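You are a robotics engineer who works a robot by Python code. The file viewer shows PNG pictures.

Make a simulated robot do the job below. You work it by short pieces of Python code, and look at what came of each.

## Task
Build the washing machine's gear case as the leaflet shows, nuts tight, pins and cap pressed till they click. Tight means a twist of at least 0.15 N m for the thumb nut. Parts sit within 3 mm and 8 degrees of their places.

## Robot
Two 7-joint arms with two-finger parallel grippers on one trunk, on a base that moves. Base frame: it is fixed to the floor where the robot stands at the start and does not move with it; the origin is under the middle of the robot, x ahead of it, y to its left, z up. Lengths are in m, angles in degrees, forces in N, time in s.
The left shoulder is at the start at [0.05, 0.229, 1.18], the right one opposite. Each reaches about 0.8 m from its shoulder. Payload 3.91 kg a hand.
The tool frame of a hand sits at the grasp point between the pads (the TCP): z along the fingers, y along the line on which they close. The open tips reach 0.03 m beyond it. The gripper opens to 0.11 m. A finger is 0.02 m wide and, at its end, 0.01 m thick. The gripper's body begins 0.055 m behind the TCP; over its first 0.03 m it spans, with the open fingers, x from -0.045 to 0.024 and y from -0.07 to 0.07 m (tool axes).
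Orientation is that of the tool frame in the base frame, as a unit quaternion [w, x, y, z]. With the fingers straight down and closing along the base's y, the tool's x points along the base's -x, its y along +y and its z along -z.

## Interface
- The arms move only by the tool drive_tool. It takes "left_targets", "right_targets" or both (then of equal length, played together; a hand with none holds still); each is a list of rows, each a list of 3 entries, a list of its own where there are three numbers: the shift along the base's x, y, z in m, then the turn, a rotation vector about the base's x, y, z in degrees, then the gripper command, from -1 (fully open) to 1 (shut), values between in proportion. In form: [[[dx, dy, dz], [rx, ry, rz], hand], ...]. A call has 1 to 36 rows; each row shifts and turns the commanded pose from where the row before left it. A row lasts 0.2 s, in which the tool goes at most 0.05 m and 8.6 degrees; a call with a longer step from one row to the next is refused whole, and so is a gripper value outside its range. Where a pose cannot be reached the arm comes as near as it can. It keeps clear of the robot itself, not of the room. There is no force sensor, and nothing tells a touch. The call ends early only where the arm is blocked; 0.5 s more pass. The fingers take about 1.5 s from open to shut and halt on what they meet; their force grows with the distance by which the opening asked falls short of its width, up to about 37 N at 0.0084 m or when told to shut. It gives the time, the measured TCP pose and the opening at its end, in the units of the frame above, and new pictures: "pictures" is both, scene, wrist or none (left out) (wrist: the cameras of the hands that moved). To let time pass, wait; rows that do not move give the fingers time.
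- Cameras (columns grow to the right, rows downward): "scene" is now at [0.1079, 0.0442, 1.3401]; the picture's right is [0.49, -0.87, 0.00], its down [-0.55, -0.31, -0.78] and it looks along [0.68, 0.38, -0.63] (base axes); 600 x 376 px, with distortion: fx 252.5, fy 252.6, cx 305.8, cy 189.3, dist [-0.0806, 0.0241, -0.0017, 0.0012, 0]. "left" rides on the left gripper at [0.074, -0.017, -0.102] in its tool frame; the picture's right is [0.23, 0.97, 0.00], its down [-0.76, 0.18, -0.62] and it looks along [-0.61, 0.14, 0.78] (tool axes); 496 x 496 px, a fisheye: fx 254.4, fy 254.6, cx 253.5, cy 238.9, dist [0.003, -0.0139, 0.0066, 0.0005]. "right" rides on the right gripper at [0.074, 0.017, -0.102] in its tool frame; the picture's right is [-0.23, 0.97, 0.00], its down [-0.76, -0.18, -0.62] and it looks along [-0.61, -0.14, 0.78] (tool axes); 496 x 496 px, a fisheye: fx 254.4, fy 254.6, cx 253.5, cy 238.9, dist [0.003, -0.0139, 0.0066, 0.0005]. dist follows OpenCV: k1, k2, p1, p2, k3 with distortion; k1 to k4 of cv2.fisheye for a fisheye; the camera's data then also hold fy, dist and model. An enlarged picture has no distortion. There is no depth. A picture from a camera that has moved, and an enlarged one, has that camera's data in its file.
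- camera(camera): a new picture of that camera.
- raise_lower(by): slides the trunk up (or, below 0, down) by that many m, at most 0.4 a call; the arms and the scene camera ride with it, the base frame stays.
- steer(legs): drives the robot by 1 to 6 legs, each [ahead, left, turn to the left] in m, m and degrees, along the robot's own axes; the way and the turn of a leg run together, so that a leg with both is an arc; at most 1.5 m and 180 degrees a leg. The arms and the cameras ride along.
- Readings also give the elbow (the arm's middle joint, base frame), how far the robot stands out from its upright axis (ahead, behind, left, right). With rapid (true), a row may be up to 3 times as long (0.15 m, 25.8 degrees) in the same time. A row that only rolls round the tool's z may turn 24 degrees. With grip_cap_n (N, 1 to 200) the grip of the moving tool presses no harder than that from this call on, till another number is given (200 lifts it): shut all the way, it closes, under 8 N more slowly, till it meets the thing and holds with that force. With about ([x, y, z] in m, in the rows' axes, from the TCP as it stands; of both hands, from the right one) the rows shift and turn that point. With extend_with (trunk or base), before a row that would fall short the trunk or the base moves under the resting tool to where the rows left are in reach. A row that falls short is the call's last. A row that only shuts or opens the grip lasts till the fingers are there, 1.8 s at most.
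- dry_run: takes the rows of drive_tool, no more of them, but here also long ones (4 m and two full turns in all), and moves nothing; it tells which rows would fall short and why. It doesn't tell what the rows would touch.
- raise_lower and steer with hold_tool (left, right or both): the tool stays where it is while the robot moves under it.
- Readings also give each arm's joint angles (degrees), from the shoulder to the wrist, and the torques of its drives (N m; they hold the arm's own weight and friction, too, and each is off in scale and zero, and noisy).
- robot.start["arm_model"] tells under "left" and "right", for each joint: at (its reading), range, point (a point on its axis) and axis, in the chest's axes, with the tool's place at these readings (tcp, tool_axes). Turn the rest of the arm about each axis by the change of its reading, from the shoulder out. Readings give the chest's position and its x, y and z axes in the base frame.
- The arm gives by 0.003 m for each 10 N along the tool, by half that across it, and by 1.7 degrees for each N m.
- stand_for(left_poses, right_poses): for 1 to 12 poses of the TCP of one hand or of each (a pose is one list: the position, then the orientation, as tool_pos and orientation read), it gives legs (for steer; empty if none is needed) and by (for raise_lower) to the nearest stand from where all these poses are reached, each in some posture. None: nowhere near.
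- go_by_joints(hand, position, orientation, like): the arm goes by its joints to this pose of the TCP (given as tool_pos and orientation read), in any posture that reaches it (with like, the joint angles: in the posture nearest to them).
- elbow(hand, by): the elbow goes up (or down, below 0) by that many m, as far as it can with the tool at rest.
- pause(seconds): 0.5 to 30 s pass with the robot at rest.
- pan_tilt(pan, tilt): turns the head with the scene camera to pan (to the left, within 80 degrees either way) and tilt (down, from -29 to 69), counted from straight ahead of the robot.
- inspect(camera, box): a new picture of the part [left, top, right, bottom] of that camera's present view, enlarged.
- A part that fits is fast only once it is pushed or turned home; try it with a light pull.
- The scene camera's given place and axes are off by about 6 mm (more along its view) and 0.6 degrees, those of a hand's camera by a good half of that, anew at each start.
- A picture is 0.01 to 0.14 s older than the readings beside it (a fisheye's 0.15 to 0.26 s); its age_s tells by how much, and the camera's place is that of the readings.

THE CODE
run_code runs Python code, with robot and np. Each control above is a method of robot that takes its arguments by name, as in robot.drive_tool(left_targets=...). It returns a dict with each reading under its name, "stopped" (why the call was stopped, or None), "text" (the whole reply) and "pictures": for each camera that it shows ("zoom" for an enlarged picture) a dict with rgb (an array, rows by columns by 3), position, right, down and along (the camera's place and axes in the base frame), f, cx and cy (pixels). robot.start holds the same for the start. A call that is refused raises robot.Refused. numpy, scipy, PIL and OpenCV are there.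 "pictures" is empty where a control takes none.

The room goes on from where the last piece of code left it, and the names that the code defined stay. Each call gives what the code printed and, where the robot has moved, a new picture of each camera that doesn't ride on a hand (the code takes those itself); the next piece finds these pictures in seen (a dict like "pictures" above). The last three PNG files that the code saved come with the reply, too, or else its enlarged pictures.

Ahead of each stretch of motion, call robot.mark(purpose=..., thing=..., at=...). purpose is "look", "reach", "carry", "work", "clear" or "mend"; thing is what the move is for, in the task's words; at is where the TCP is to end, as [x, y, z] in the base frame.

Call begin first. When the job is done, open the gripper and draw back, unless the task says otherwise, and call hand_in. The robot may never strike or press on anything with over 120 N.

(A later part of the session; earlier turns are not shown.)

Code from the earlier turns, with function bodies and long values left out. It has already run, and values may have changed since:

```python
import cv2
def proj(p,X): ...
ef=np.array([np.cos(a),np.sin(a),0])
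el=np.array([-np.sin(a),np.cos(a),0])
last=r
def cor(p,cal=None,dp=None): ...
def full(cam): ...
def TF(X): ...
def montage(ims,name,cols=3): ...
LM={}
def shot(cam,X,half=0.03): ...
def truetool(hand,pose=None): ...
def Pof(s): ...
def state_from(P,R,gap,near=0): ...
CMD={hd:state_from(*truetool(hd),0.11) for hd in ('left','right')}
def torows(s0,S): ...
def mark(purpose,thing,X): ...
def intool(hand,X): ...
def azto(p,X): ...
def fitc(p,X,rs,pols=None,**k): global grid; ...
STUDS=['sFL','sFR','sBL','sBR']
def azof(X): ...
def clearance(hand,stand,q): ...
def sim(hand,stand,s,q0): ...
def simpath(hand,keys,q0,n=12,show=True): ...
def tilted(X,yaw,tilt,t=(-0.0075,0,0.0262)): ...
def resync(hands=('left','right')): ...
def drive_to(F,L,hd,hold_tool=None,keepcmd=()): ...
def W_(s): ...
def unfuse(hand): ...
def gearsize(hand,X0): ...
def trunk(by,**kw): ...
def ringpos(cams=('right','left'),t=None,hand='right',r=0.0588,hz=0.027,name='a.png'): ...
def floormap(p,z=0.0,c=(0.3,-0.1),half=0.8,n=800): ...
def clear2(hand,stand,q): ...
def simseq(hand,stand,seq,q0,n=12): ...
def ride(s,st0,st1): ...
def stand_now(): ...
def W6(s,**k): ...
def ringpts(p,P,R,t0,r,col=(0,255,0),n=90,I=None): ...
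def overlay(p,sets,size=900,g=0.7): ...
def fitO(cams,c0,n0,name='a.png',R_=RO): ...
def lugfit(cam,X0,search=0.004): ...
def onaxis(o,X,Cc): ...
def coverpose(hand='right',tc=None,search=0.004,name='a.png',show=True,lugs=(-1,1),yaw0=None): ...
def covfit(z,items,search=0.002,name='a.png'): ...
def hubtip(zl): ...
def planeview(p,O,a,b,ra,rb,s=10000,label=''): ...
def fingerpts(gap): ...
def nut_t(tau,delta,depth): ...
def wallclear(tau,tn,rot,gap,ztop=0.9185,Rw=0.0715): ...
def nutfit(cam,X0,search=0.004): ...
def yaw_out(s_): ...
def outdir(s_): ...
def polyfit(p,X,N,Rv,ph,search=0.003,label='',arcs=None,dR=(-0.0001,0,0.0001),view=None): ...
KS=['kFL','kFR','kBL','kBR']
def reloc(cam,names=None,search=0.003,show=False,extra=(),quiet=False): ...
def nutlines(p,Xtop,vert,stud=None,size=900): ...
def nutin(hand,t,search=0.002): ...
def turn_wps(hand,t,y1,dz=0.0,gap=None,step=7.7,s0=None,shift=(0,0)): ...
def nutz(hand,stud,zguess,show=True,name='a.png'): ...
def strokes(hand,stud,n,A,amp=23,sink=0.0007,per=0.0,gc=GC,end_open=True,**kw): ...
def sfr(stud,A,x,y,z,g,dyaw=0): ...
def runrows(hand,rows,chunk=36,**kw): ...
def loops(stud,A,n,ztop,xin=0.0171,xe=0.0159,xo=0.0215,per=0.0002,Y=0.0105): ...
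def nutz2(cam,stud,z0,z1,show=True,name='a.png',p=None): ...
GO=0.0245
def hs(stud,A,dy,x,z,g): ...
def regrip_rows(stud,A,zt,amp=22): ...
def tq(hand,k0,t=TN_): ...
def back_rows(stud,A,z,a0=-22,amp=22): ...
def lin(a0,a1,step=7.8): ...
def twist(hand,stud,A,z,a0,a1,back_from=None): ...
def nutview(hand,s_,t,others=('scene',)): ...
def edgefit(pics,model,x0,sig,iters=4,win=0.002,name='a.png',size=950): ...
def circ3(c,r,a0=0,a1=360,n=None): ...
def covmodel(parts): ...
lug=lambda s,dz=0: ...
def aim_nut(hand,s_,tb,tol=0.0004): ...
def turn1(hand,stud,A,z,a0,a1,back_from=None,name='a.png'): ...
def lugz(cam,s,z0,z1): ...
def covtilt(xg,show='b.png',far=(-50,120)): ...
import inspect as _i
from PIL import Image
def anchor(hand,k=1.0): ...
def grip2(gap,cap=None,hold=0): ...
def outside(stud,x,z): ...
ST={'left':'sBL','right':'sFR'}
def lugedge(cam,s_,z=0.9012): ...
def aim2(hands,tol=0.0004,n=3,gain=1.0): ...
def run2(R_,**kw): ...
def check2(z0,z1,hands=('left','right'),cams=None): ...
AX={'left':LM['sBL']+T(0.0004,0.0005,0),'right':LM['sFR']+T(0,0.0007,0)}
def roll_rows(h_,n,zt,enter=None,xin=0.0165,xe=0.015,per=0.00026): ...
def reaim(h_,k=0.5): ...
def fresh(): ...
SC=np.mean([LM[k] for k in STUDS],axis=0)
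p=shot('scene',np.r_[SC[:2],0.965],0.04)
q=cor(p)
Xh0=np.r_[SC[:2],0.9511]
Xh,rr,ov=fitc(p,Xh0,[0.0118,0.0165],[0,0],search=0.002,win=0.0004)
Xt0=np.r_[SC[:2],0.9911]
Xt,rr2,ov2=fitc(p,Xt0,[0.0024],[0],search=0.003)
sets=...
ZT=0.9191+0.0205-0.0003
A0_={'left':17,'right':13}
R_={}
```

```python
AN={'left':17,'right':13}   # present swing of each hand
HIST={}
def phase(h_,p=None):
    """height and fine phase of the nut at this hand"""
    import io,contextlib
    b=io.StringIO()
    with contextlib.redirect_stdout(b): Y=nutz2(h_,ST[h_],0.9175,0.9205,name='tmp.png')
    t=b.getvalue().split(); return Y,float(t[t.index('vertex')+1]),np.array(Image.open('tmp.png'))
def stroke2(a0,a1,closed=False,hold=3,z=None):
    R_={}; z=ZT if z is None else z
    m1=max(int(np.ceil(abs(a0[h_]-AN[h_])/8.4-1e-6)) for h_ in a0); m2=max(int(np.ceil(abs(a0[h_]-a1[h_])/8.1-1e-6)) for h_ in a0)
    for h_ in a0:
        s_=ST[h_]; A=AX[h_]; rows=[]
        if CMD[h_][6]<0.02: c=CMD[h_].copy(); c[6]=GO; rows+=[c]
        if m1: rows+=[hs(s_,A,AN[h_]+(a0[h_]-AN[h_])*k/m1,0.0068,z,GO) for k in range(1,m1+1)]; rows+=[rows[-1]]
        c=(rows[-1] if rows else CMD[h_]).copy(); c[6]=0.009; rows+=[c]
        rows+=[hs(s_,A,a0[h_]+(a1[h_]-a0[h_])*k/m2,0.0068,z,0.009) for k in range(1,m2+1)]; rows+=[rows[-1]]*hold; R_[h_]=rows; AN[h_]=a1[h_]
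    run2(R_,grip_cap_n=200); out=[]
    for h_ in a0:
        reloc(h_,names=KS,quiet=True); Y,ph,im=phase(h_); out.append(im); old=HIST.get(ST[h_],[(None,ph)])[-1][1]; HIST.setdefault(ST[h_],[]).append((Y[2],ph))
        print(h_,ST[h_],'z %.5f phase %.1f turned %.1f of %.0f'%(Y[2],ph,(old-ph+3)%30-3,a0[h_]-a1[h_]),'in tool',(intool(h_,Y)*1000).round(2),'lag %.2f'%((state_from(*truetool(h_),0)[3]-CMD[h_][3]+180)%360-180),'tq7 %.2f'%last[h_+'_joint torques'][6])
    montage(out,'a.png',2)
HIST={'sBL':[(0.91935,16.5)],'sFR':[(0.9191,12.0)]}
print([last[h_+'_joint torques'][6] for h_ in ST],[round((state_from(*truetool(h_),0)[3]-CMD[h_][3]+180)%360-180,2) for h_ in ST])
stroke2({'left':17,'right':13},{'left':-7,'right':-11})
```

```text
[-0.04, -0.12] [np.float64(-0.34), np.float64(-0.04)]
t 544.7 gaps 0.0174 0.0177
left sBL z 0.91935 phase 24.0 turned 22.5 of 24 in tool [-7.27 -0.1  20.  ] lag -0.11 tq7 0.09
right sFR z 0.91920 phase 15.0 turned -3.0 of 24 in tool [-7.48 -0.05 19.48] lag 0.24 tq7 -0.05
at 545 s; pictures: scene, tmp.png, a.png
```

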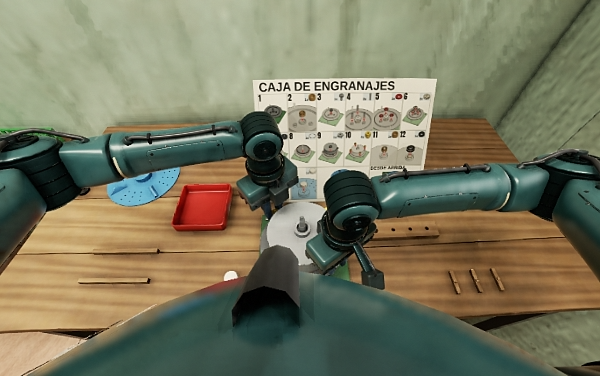

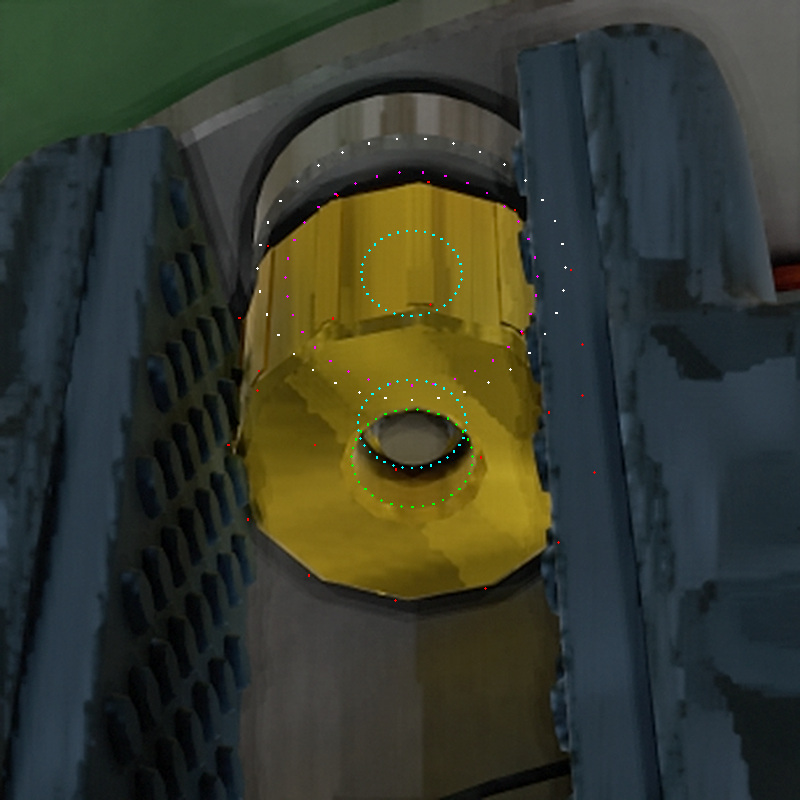

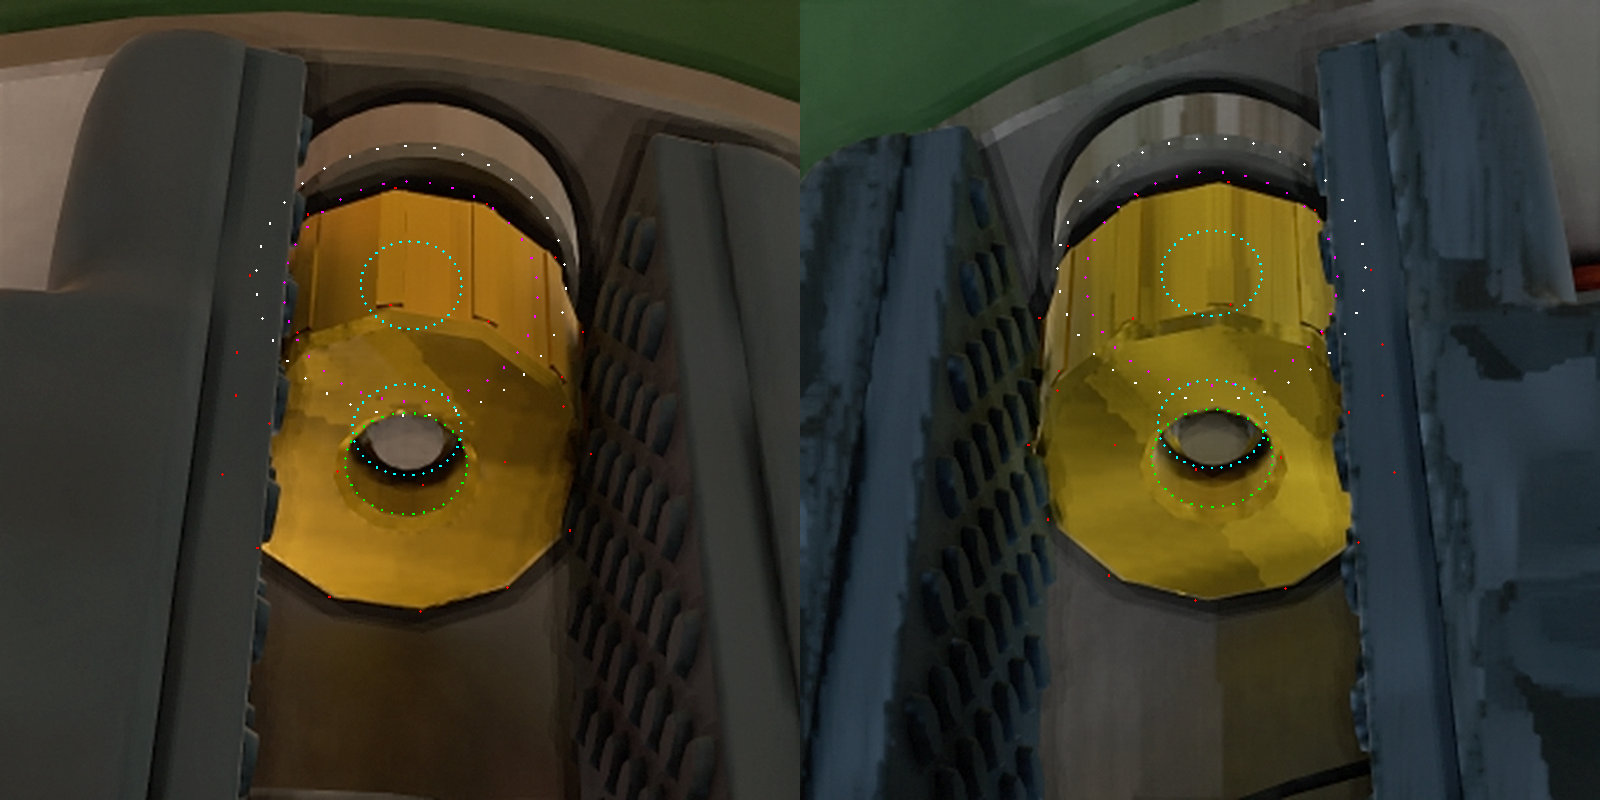

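```python
def finephase(cam,stud,z,p=None):
    X0=np.r_[LM[stud][:2],z]; p=p or shot(cam,X0-[0,0,0.005],0.022); q=cor(p); az=azto(p,X0); im=cv2.GaussianBlur(p['rgb'].astype(np.float32),(0,0),0.9)
    yel=(im[...,0]+im[...,1])/2-im[...,2]; rs=np.linspace(0.0085,0.0115,121); phs=np.arange(0,30,0.25); Es=[]; info=[]
    for a0,dz,half in ((az,-0.0127,48),(az+180,0.0003,45)):
        th=a0+np.arange(-half,half+.1,1.0); U=np.outer(np.cos(np.radians(th)),ef)+np.outer(np.sin(np.radians(th)),el)
        uv=proj(q,(X0+[0,0,dz]+rs[:,None,None]*U[None]).reshape(-1,3)).astype(np.float32).reshape(len(rs),-1,2); v=cv2.remap(yel,uv[...,0],uv[...,1],1); g=np.gradient(v,axis=0)
        re=rs[g.argmin(0)]; ok=(v[:8].mean(0)-v[-8:].mean(0))>20; A_=np.c_[np.ones(len(th)),U[:,:2]][ok]; E=[]
        for ph in phs:
            m=(0.00966/np.cos(np.radians((th-ph)%30-15)))[ok]; r_=re[ok]-m; w=np.ones(len(r_))
            for it in range(3): c=np.linalg.lstsq(A_*w[:,None],r_*w,rcond=None)[0]; e=r_-A_@c; w=1/np.sqrt(1+(e/0.00005)**2)
            E.append(np.log1p((e/0.00005)**2).mean())
        Es.append(np.array(E)); info.append((phs[np.argmin(E)],round(min(E),2),int(ok.sum())))
    ph=phs[np.argmin(Es[0]+Es[1])]; return ph,info,p
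for h_,s_ in ST.items(): print(h_,finephase(h_,s_,HIST[s_][-1][0])[:2])
```

```text
left (np.float64(24.5), [(np.float64(24.25), np.float64(0.58), 97), (np.float64(24.5), np.float64(0.45), 91)])
right (np.float64(18.25), [(np.float64(18.0), np.float64(0.53), 95), (np.float64(19.0), np.float64(0.44), 91)])
at 545 s; pictures: 2852_zoom.png, 2853_zoom.png
```

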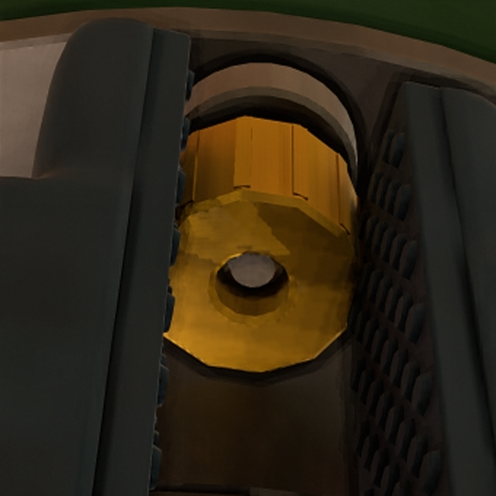

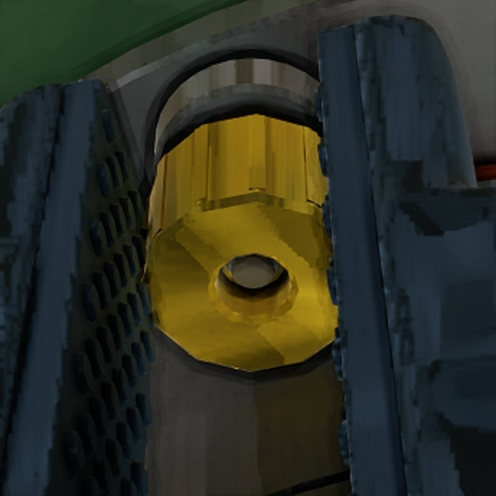

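```python
def phase(h_,p=None):
    import io,contextlib
    s_=ST[h_]; X0=np.r_[LM[s_][:2],0.919]; p=shot(h_,X0-[0,0,0.005],0.022); b=io.StringIO()
    with contextlib.redirect_stdout(b): Y=nutz2(h_,s_,0.9165,0.9205,show=False,p=p)
    ph,info,_=finephase(h_,s_,Y[2],p)
    if abs((info[0][0]-info[1][0]+15)%30-15)>2: print('phase unsure',info)
    return Y,float(ph),np.array(nutlines(p,Y,ph,None,700))
HIST['sBL'][-1]=(0.91935,24.5); HIST['sFR'][-1]=(0.9192,18.25)
for h_ in ST: reaim(h_,0.5)
stroke2({'left':13,'right':13},{'left':-13,'right':-13})
```

```text
t 548.6 gaps 0.0181 0.0172
left sBL z 0.91925 phase 28.8 turned 25.8 of 26 in tool [-6.63  0.01 20.7 ] lag -0.08 tq7 -0.06
right sFR z 0.91915 phase 10.5 turned 7.8 of 26 in tool [-7.31 -0.11 20.25] lag 0.48 tq7 0.08
at 549 s; pictures: scene, a.png
```

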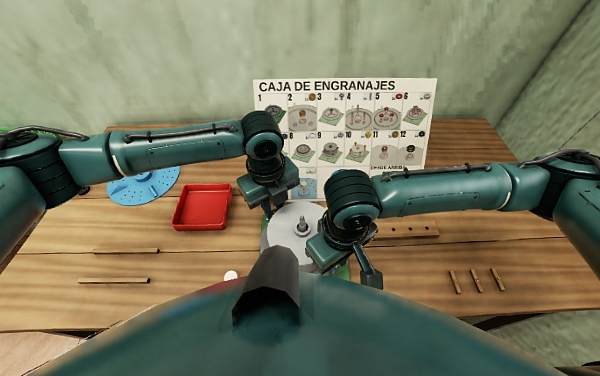

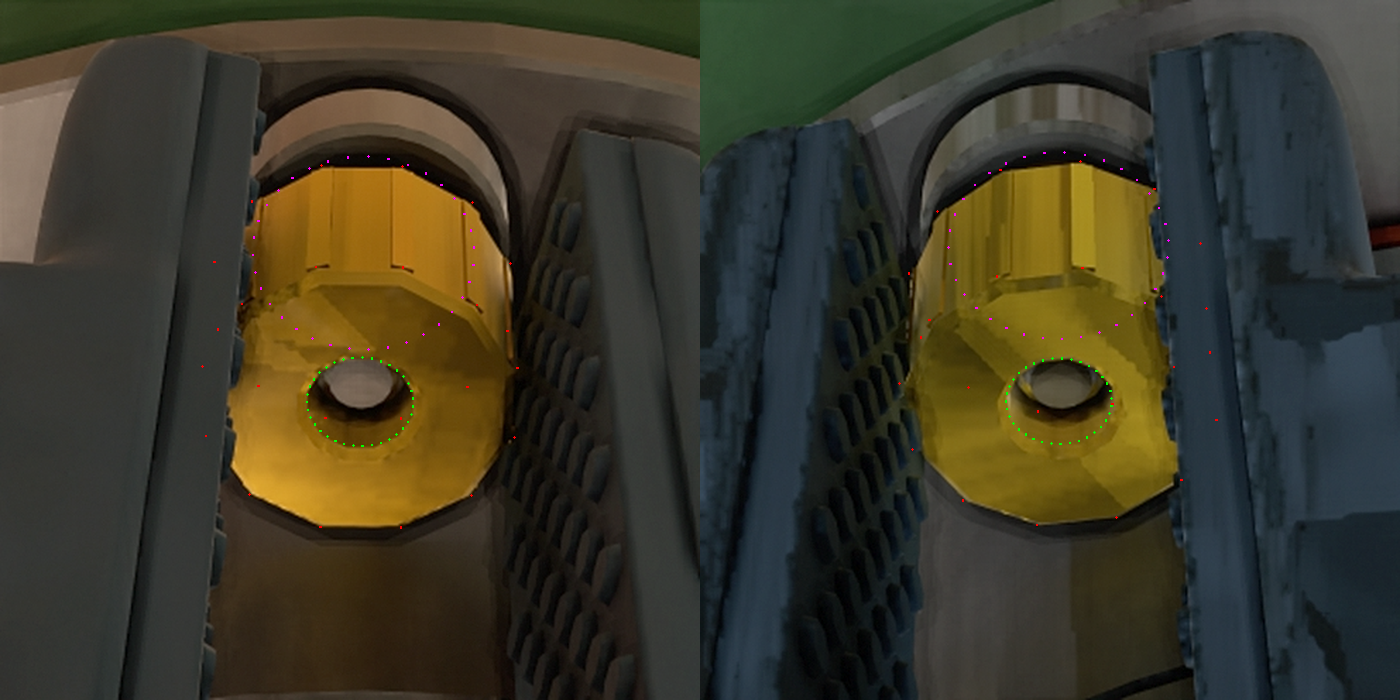

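```python
stroke2({'left':14},{'left':-12})
```

```text
t 552.2 gaps 0.0174 0.0172
left sBL z 0.91930 phase 7.2 turned 21.5 of 26 in tool [-6.58 -0.06 19.65] lag 0.05 tq7 0.02
at 552 s; pictures: scene, a.png
```

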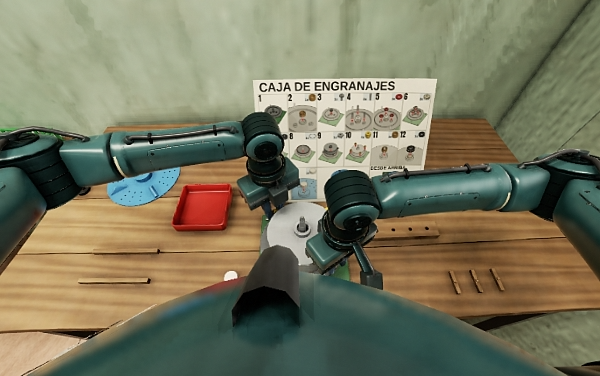

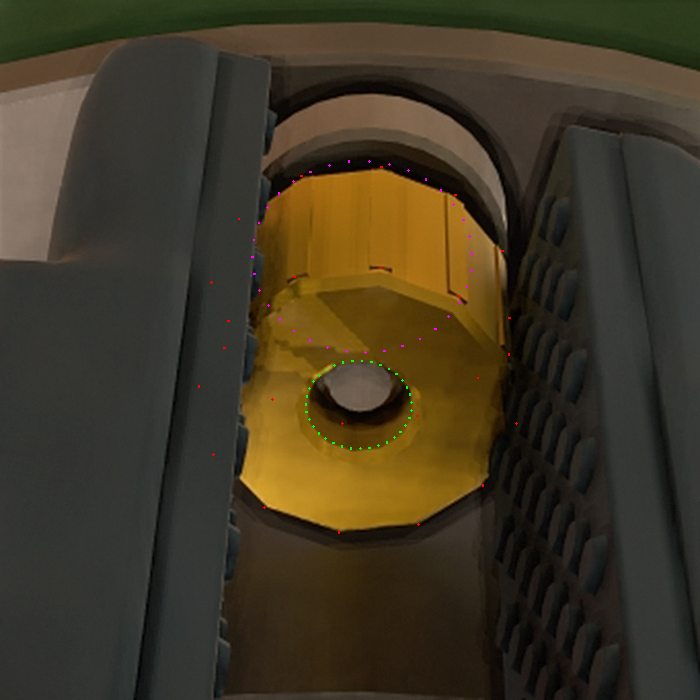

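```python
for h_ in ST: reaim(h_,0.3)
stroke2({'left':10,'right':12},{'left':-13,'right':-10})
```

```text
t 555.4 gaps 0.0181 0.0171
left sBL z 0.91925 phase 14.0 turned 23.2 of 23 in tool [-7.18  0.06 20.48] lag -0.12 tq7 -0.09
right sFR z 0.91920 phase 10.2 turned 0.2 of 22 in tool [-6.65 -0.18 20.32] lag 0.09 tq7 -0.01
at 555 s; pictures: scene, a.png
```

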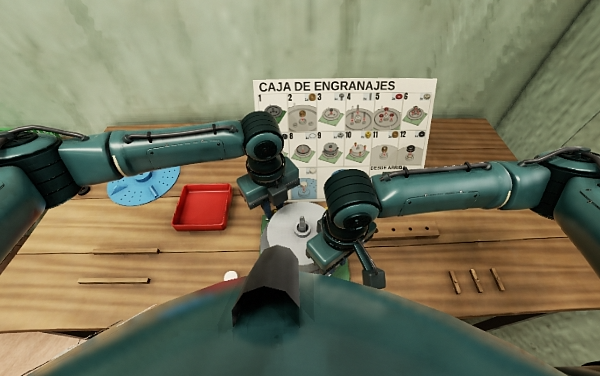

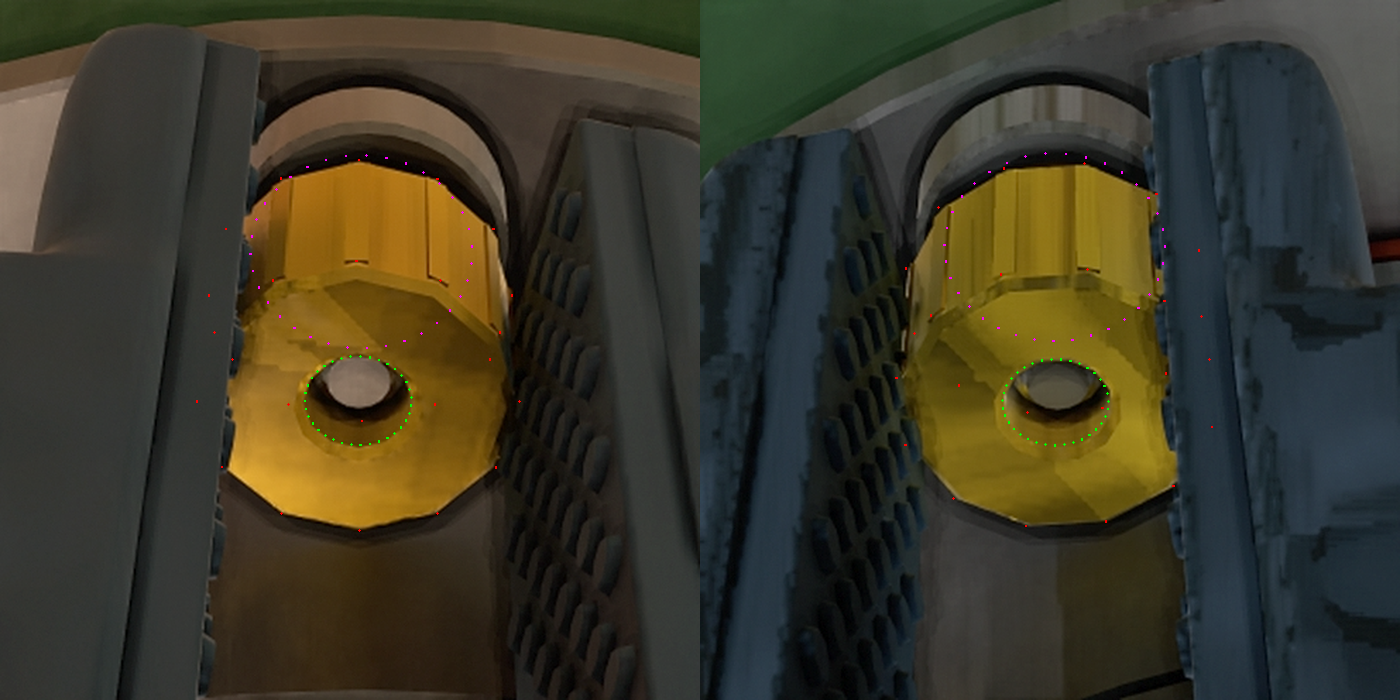

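```python
def until_tight(h_,n=4):
    for i in range(n):
        reaim(h_,0.3); old=HIST[ST[h_]][-1][1]
        stroke2({h_:14},{h_:-12}); t=(old-HIST[ST[h_]][-1][1]+2)%30-2
        if t<12: return True
    return False
print(until_tight('left',3))
```

```text
t 559.0 gaps 0.0171 0.0171
left sBL z 0.91910 phase 22.5 turned 21.5 of 26 in tool [-7.05 -0.06 20.31] lag 0.52 tq7 -0.02
t 562.6 gaps 0.0181 0.0171
left sBL z 0.91910 phase 27.0 turned 25.5 of 26 in tool [-6.96 -0.   20.49] lag 0.27 tq7 -0.22
t 566.2 gaps 0.0171 0.0171
left sBL z 0.91885 phase 14.5 turned 12.5 of 26 in tool [-7.26  0.07 20.08] lag 0.41 tq7 -0.37
False
at 566 s; pictures: scene, a.png
```

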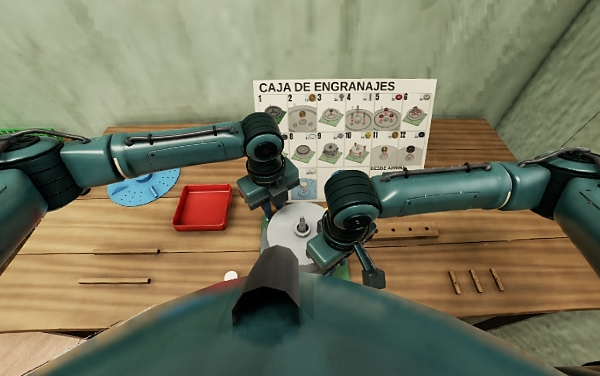

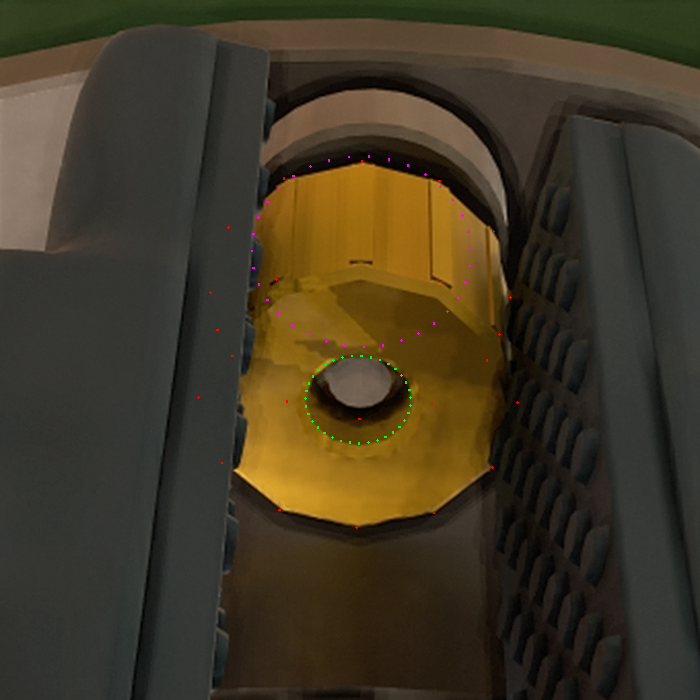

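```python
def orbit(h_,s_from,s_to,a_to,gap=0.028,dirn=1):
    """rows from the pinch at one stud round the case to the pinch at the next"""
    e=truetool(h_)[0]-Pof(CMD[h_]); e[2]=0; A1=LM[s_from]-e; A2=LM[s_to]-e*0.8; Cc=SC-e; a=AN[h_]
    c=CMD[h_].copy(); c[6]=gap; rows=[c,hs(s_from,A1,a*0.6,0.013,ZT+0.006,gap)]
    az0=azof(LM[s_from]); n=11; y0=yaw_out(s_from)
    for k in range(0,n+1):
        f=k/n; az=az0+dirn*90*f; r_=0.082+0.021+0.004*np.sin(np.pi*f); P=TF(np.r_[Cc[:2],0])+r_*np.array([np.cos(np.radians(az)),np.sin(np.radians(az)),0]); P[2]=ZT+0.013+0.004*np.sin(np.pi*f)
        rows.append(np.r_[P,y0+dirn*90*f+a*0.2*(1-f)+a_to*0.2*f,0,0,gap])
    tail=[hs(s_to,A2,a_to*0.55,0.018,ZT+0.005,gap),hs(s_to,A2,a_to*0.85,0.012,ZT+0.001,gap),hs(s_to,A2,a_to,0.0075,ZT,gap)]; tail+=[tail[-1].copy() for _ in range(3)]
    rows=np.array(rows+tail); rows[:,3]=np.degrees(np.unwrap(np.radians(rows[:,3]))); return list(rows),A2
R_={}; A2={}
for h_,s_ in (('left','sFL'),('right','sBR')): R_[h_],A2[h_]=orbit(h_,ST[h_],s_,12)
for h_ in R_:
    rr_=np.array(R_[h_]); print(np.abs(np.diff(rr_[:,3])).max(),np.linalg.norm(np.diff(rr_[:,:3],axis=0),axis=1).max(),rr_[0,3],CMD[h_][3])
print(robot.dry_run(**{h_+'_targets':torows(CMD[h_],R_[h_]) for h_ in R_})['text'])
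```

```text
8.618181818181824 0.015260776164456749 -148.06871761743565 -148.06871761743565
8.581818181818207 0.015260776164456851 33.91870940132398 33.91870940132398
every row is in reach
at 566 s; pictures: scene
```

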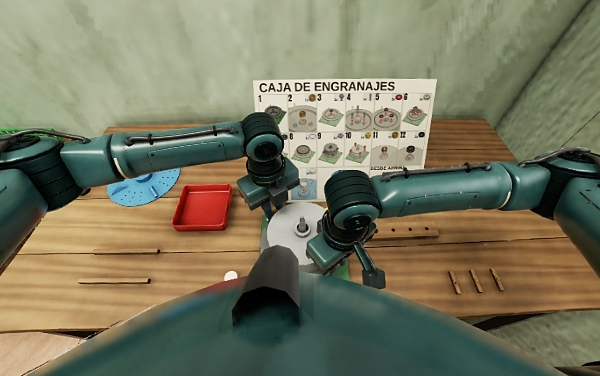

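```python
exec(_i.getsource(orbit).replace('n=11','n=12'))
R_={}; A2={}
for h_,s_ in (('left','sFL'),('right','sBR')): R_[h_],A2[h_]=orbit(h_,ST[h_],s_,12)
mark('reach','thumb nut',Pof(R_['right'][-1]))
run2(R_); ST={'left':'sFL','right':'sBR'}; AX=A2; AN={'left':12,'right':12}
out=[]
for h_ in ST:
    reloc(h_,names=KS); Y,ph,im=phase(h_); out.append(im); HIST[ST[h_]]=[(Y[2],ph)]; print(h_,Y[2],ph,(intool(h_,Y)*1000).round(2),((TF(truetool(h_)[0])-CMD[h_][:3])*1000).round(2),last[h_+'_joint torques'][6],last[h_+'_joint angles'])
montage(out,'a.png',2)
```

```text
t 570.8 gaps 0.0286 0.0279
left [('kFL', 0.0), ('kFR', 0.0)] dp [-0.6 -0.4 -0. ] [-0.02  0.01 -0.02]
left 0.9189999999999997 18.25 [-8.7   0.6  18.91] [ 0.26 -0.6  -1.37] -0.02 [57.1, 25.9, -84.3, 122.2, 60.2, -97.6, 59.0]
right [('kFR', 0.02), ('kBL', 0.02), ('kBR', 0.01)] dp [ 0.1 -0.5 -0.8] [ 0.04 -0.06  0.12]
right 0.9193999999999997 25.5 [-7.71 -0.38 19.02] [-1.31  0.76 -0.86] -0.13 [77.4, 28.2, -97.3, 100.8, 76.2, -79.1, -71.3]
at 571 s; pictures: scene, a.png
```

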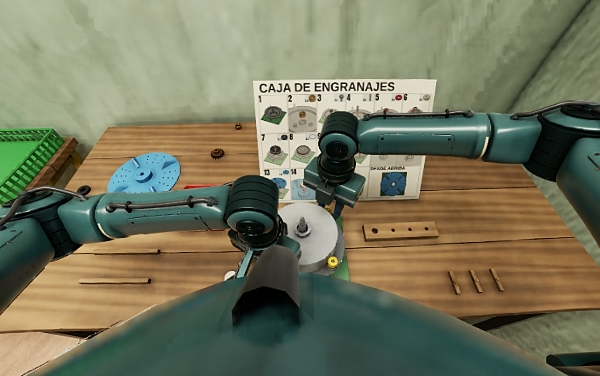

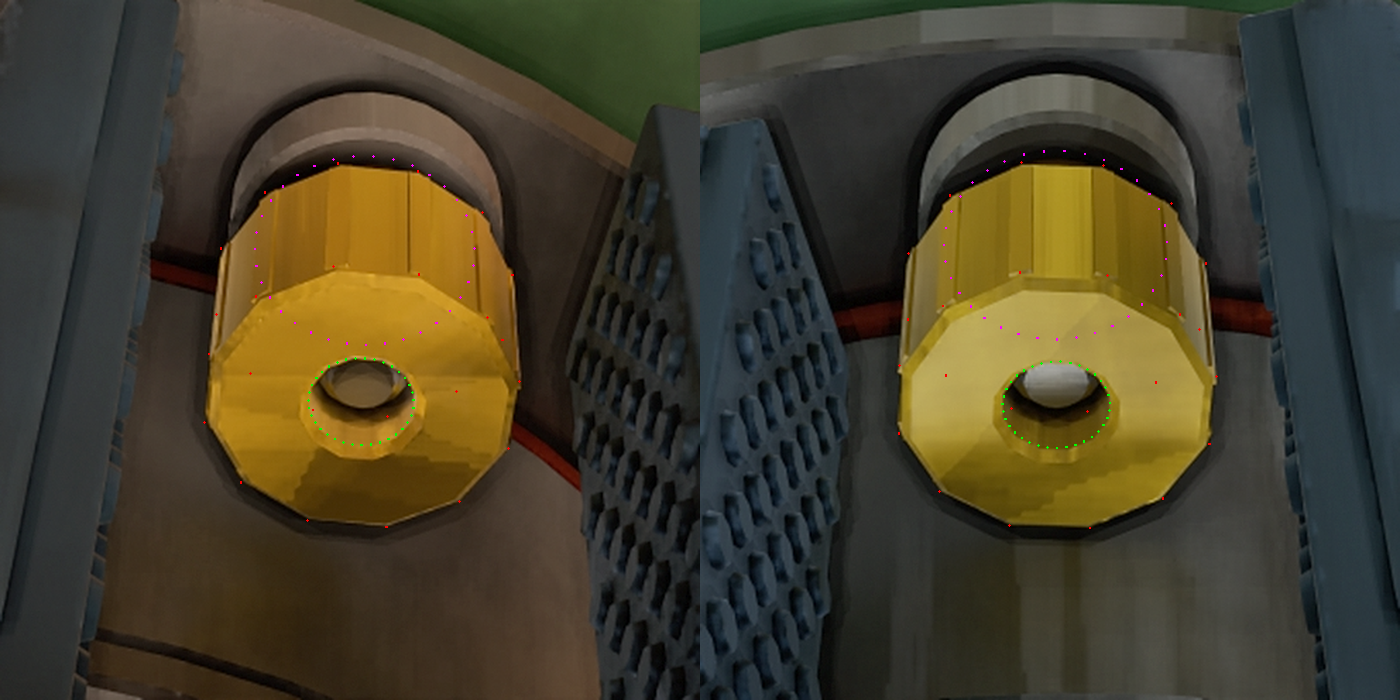

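```python
for h_ in ST: reaim(h_,0.9)
ZT+=0.0007
mark('work','thumb nut',Pof(hs('sBR',AX['right'],-12,0.0068,ZT,0)))
def both(n=1):
    for i in range(n):
        stroke2({'left':14,'right':14},{'left':-12,'right':-12})
        for h_ in ST: reaim(h_,0.3)
both(2)
```

```text
t 573.4 gaps 0.0172 0.0175
left sFL z 0.91915 phase 23.0 turned 25.2 of 26 in tool [-6.56 -0.06 20.58] lag 0.01 tq7 -0.05
right sBR z 0.91950 phase 29.2 turned 26.2 of 26 in tool [-7.18 -0.1  20.24] lag -0.08 tq7 -0.19
t 577.7 gaps 0.0183 0.0184
left sFL z 0.91895 phase 9.5 turned 13.5 of 26 in tool [-6.7  -0.08 21.25] lag -0.08 tq7 -0.09
right sBR z 0.91915 phase 2.8 turned 26.5 of 26 in tool [-6.7 -0.1 21. ] lag -0.18 tq7 -0.21
at 578 s; pictures: scene, a.png
```

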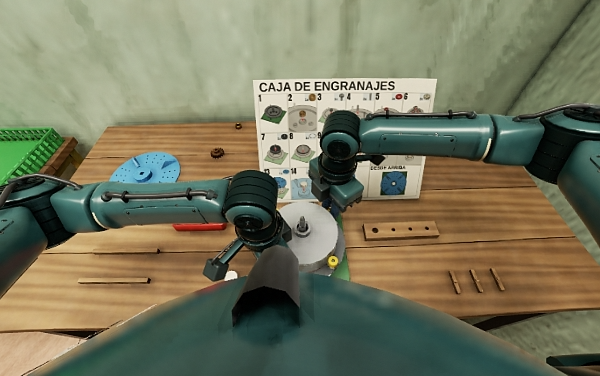

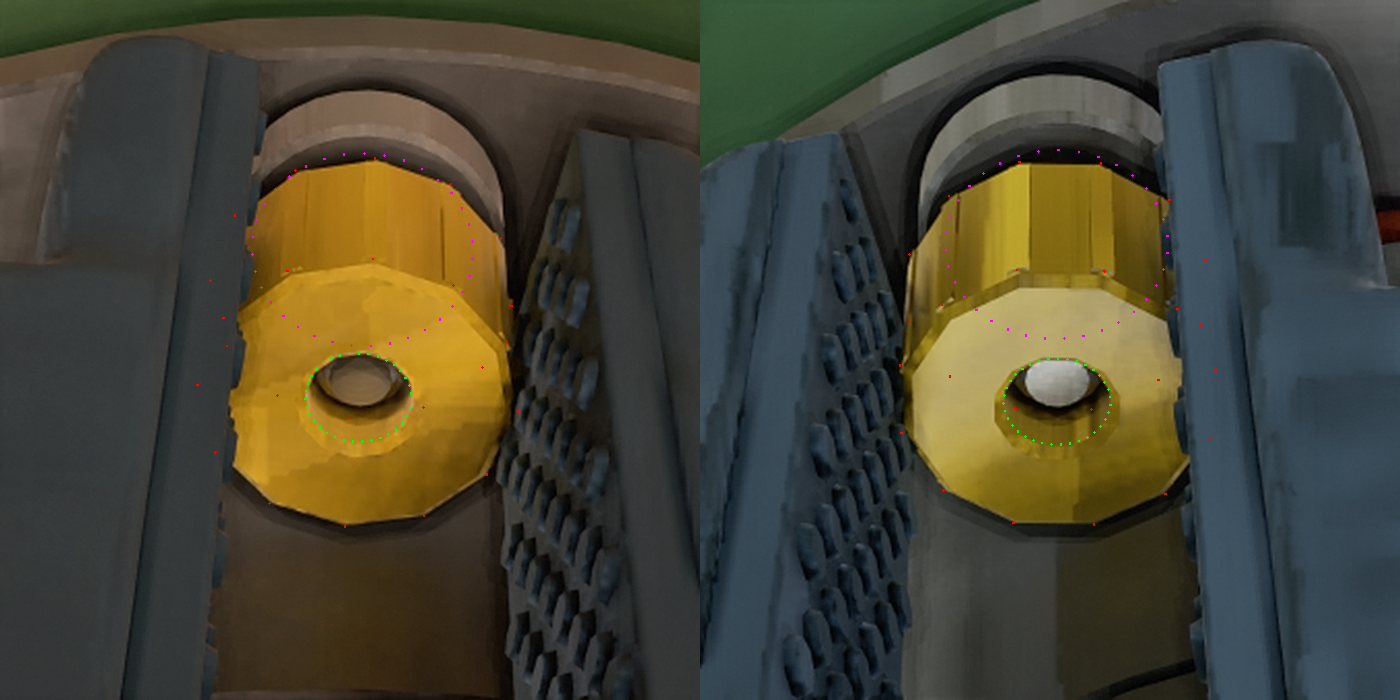

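```python
def until_tight(h_,n=4,lim=17):
    for i in range(n):
        old=HIST[ST[h_]][-1][1]; stroke2({h_:14},{h_:-12}); reaim(h_,0.3); t=(old-HIST[ST[h_]][-1][1]+2)%30-2
        if t<lim: return True
    return False
print(until_tight('right',5))
```

```text
t 581.3 gaps 0.0183 0.0172
right sBR z 0.91935 phase 8.0 turned 24.8 of 26 in tool [-6.17 -0.12 21.4 ] lag 0.11 tq7 -0.16
t 584.9 gaps 0.0183 0.0183
right sBR z 0.91935 phase 11.8 turned 26.2 of 26 in tool [-6.81 -0.14 20.92] lag -0.04 tq7 -0.15
t 588.7 gaps 0.0183 0.0172
right sBR z 0.91925 phase 25.0 turned 16.8 of 26 in tool [-7.33 -0.18 20.7 ] lag 0.27 tq7 -0.01
True
at 589 s; pictures: scene, a.png
```

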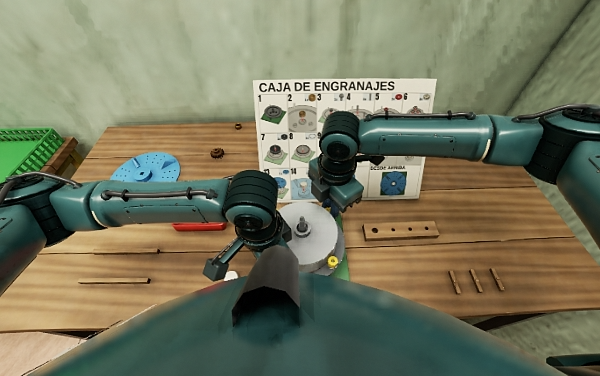

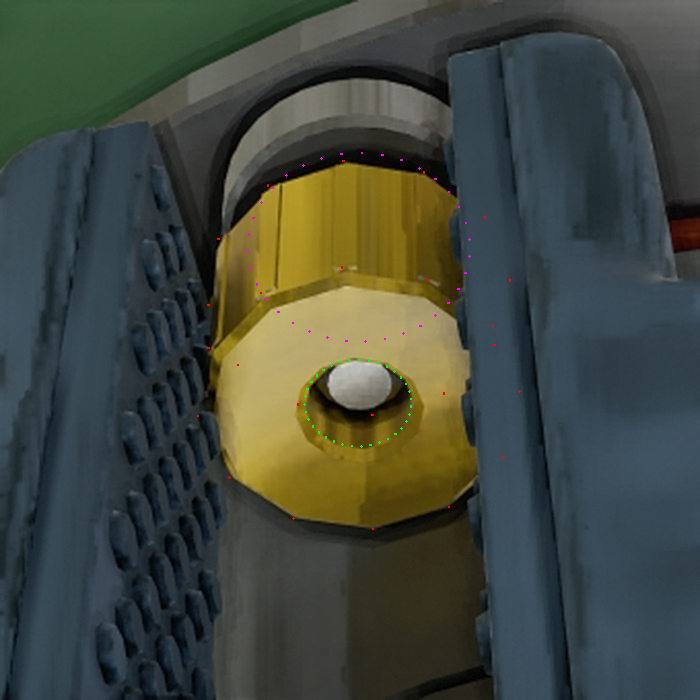

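```python
stroke2({'left':11,'right':12},{'left':-11,'right':-12})
```

```text
t 591.9 gaps 0.0184 0.0177
left sFL z 0.91910 phase 3.8 turned 5.8 of 22 in tool [-5.46 -0.   21.12] lag 0.08 tq7 -0.05
right sBR z 0.91915 phase 17.5 turned 7.5 of 24 in tool [-6.66 -0.13 20.46] lag 0.17 tq7 -0.12
at 592 s; pictures: scene, a.png
```

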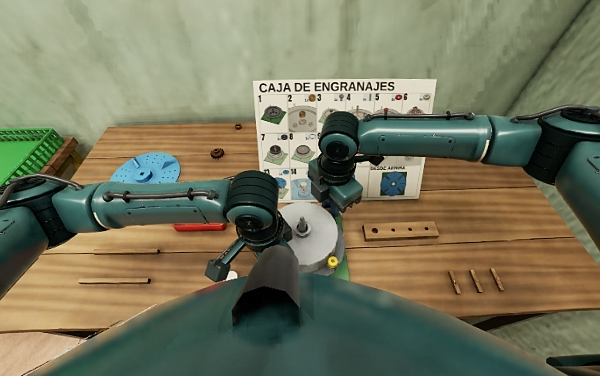

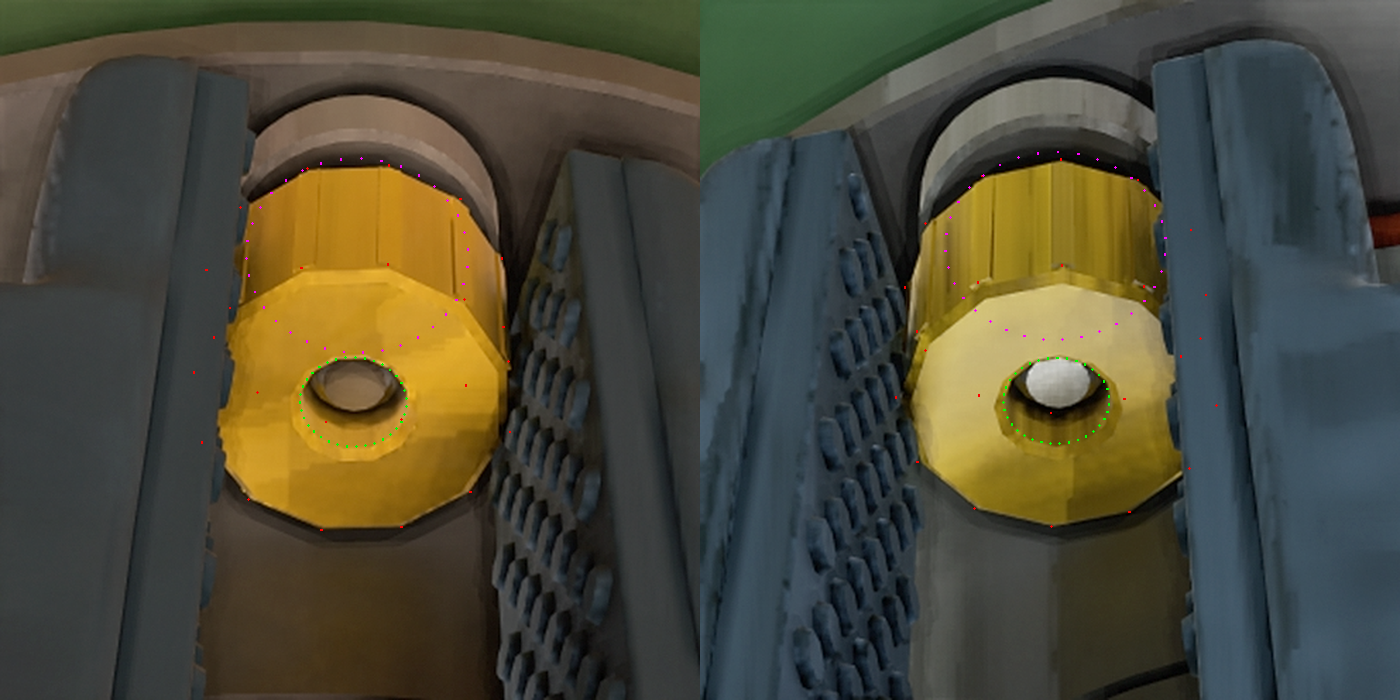

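```python
for h_ in ST: reaim(h_,0.6)
def testtwist(a0,a1):
    R_={}; m1=max(int(np.ceil(abs(a0[h_]-AN[h_])/8.4-1e-6)) for h_ in a0); m1=max(m1,1)
    for h_ in a0:
        s_=ST[h_]; A=AX[h_]; rows=[]
        if CMD[h_][6]<0.02: c=CMD[h_].copy(); c[6]=GO; rows+=[c]
        rows+=[hs(s_,A,AN[h_]+(a0[h_]-AN[h_])*k/m1,0.0068,ZT,GO) for k in range(1,m1+1)]; rows+=[rows[-1]]; R_[h_]=rows
    run2(R_); t0={h_:last[h_+'_joint torques'][6] for h_ in a0}; R_={}
    for h_ in a0:
        c=CMD[h_].copy(); c[6]=0.0; R_[h_]=[c]+[hs(ST[h_],AX[h_],a0[h_]+(a1[h_]-a0[h_])*k/2,0.0068,ZT,0.0) for k in (1,2)]; AN[h_]=a1[h_]
    run2(R_,grip_cap_n=200); t1={h_:last[h_+'_joint torques'][6] for h_ in a0}; out=[]
    for h_ in a0: full(h_)
    fresh()
    for h_ in a0:
        reloc(h_,names=KS,quiet=True); Y,ph,im=phase(h_); out.append(im); old=HIST[ST[h_]][-1][1]; HIST[ST[h_]].append((Y[2],ph))
        print(h_,ST[h_],'z %.5f phase %.1f turned %.1f of %.0f'%(Y[2],ph,(old-ph+3)%30-3,a0[h_]-a1[h_]),'in tool',(intool(h_,Y)*1000).round(2),'tq7 open %.2f twisted %.2f'%(t0[h_],t1[h_]))
    montage(out,'a.png',2)
# flats toward the pads at the start
for h_ in ST: print(h_,(HIST[ST[h_]][-1][1]+15-yaw_out(ST[h_])+15)%30-15)
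testtwist({'left':6,'right':16},{'left':-8,'right':2})
```

```text
left 4.8624371683832806
right -11.462445384488205
t 593.6 gaps 0.0245 0.0247
t 595.0 gaps 0.0181 0.018
phase unsure [(np.float64(5.75), np.float64(0.41), 97), (np.float64(21.25), np.float64(0.28), 88)]
left sFL z 0.91950 phase 21.8 turned 12.0 of 14 in tool [-8.74  1.68 21.79] tq7 open -0.03 twisted -0.35
phase unsure [(np.float64(18.0), np.float64(0.34), 54), (np.float64(20.75), np.float64(0.6), 76)]
right sBR z 0.91965 phase 19.0 turned -1.5 of 14 in tool [-8.44  2.37 21.98] tq7 open -0.11 twisted 0.21
at 595 s; pictures: scene, a.png
```

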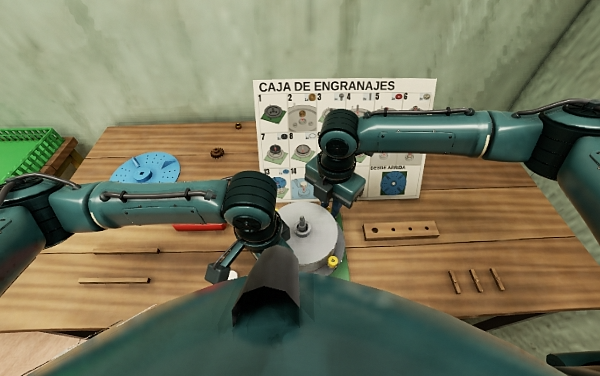

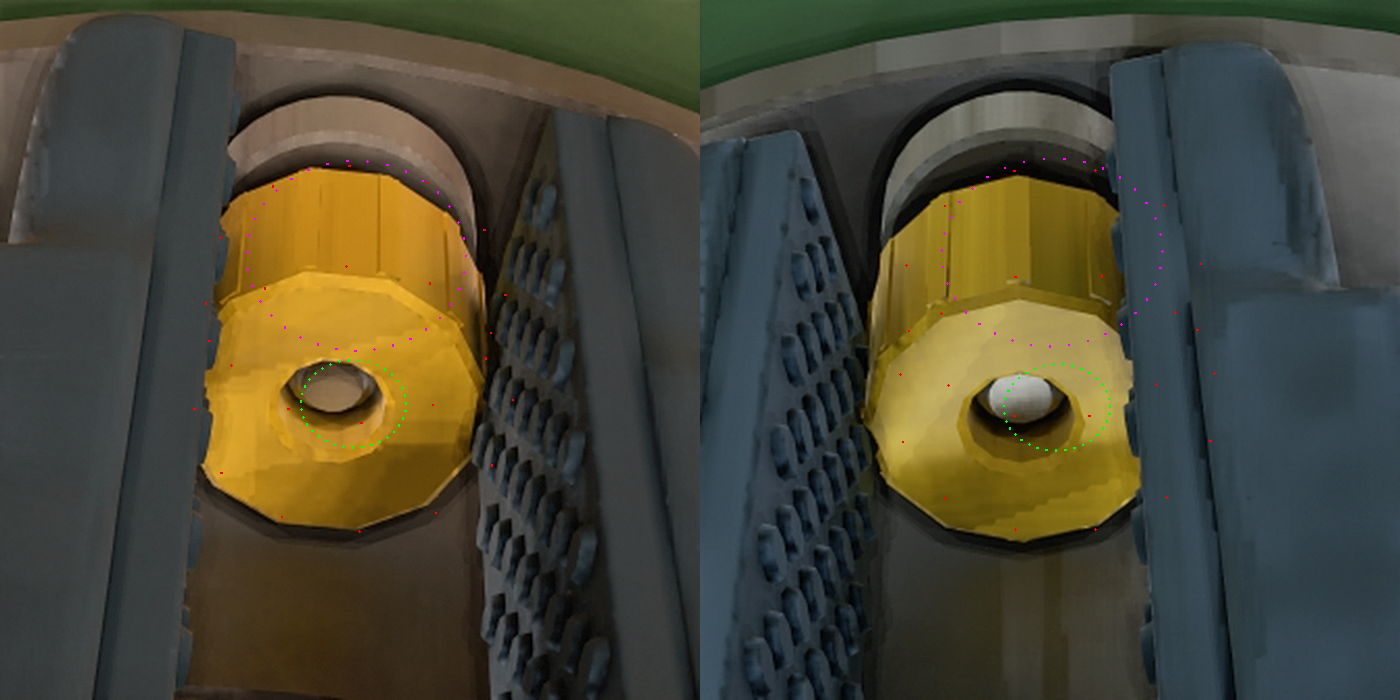

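```python
def rephase():
    fresh(); out=[]
    for h_ in ST:
        reloc(h_,names=KS); Y,ph,im=phase(h_); out.append(im); old=HIST[ST[h_]][-2][1]; HIST[ST[h_]][-1]=(Y[2],ph); print(h_,ST[h_],'z %.5f phase %.1f turned %.1f'%(Y[2],ph,(old-ph+3)%30-3),(intool(h_,Y)*1000).round(2))
    montage(out,'a.png',2)
rephase()
```

```text
left [('kFL', 0.01)] dp [-1.1 -1.5  0. ] [-0.06  0.02 -0.01]
phase unsure [(np.float64(5.75), np.float64(0.36), 97), (np.float64(21.25), np.float64(0.38), 87)]
left sFL z 0.91955 phase 5.2 turned -1.5 [-8.74  1.68 21.74]
right [('kBR', 0.02)] dp [1.3 2.  0.3] [ 0.07 -0.01 -0.02]
phase unsure [(np.float64(18.0), np.float64(0.4), 56), (np.float64(21.0), np.float64(0.69), 79)]
right sBR z 0.91975 phase 18.8 turned -1.2 [-8.44  2.37 21.88]
at 595 s; pictures: a.png
```

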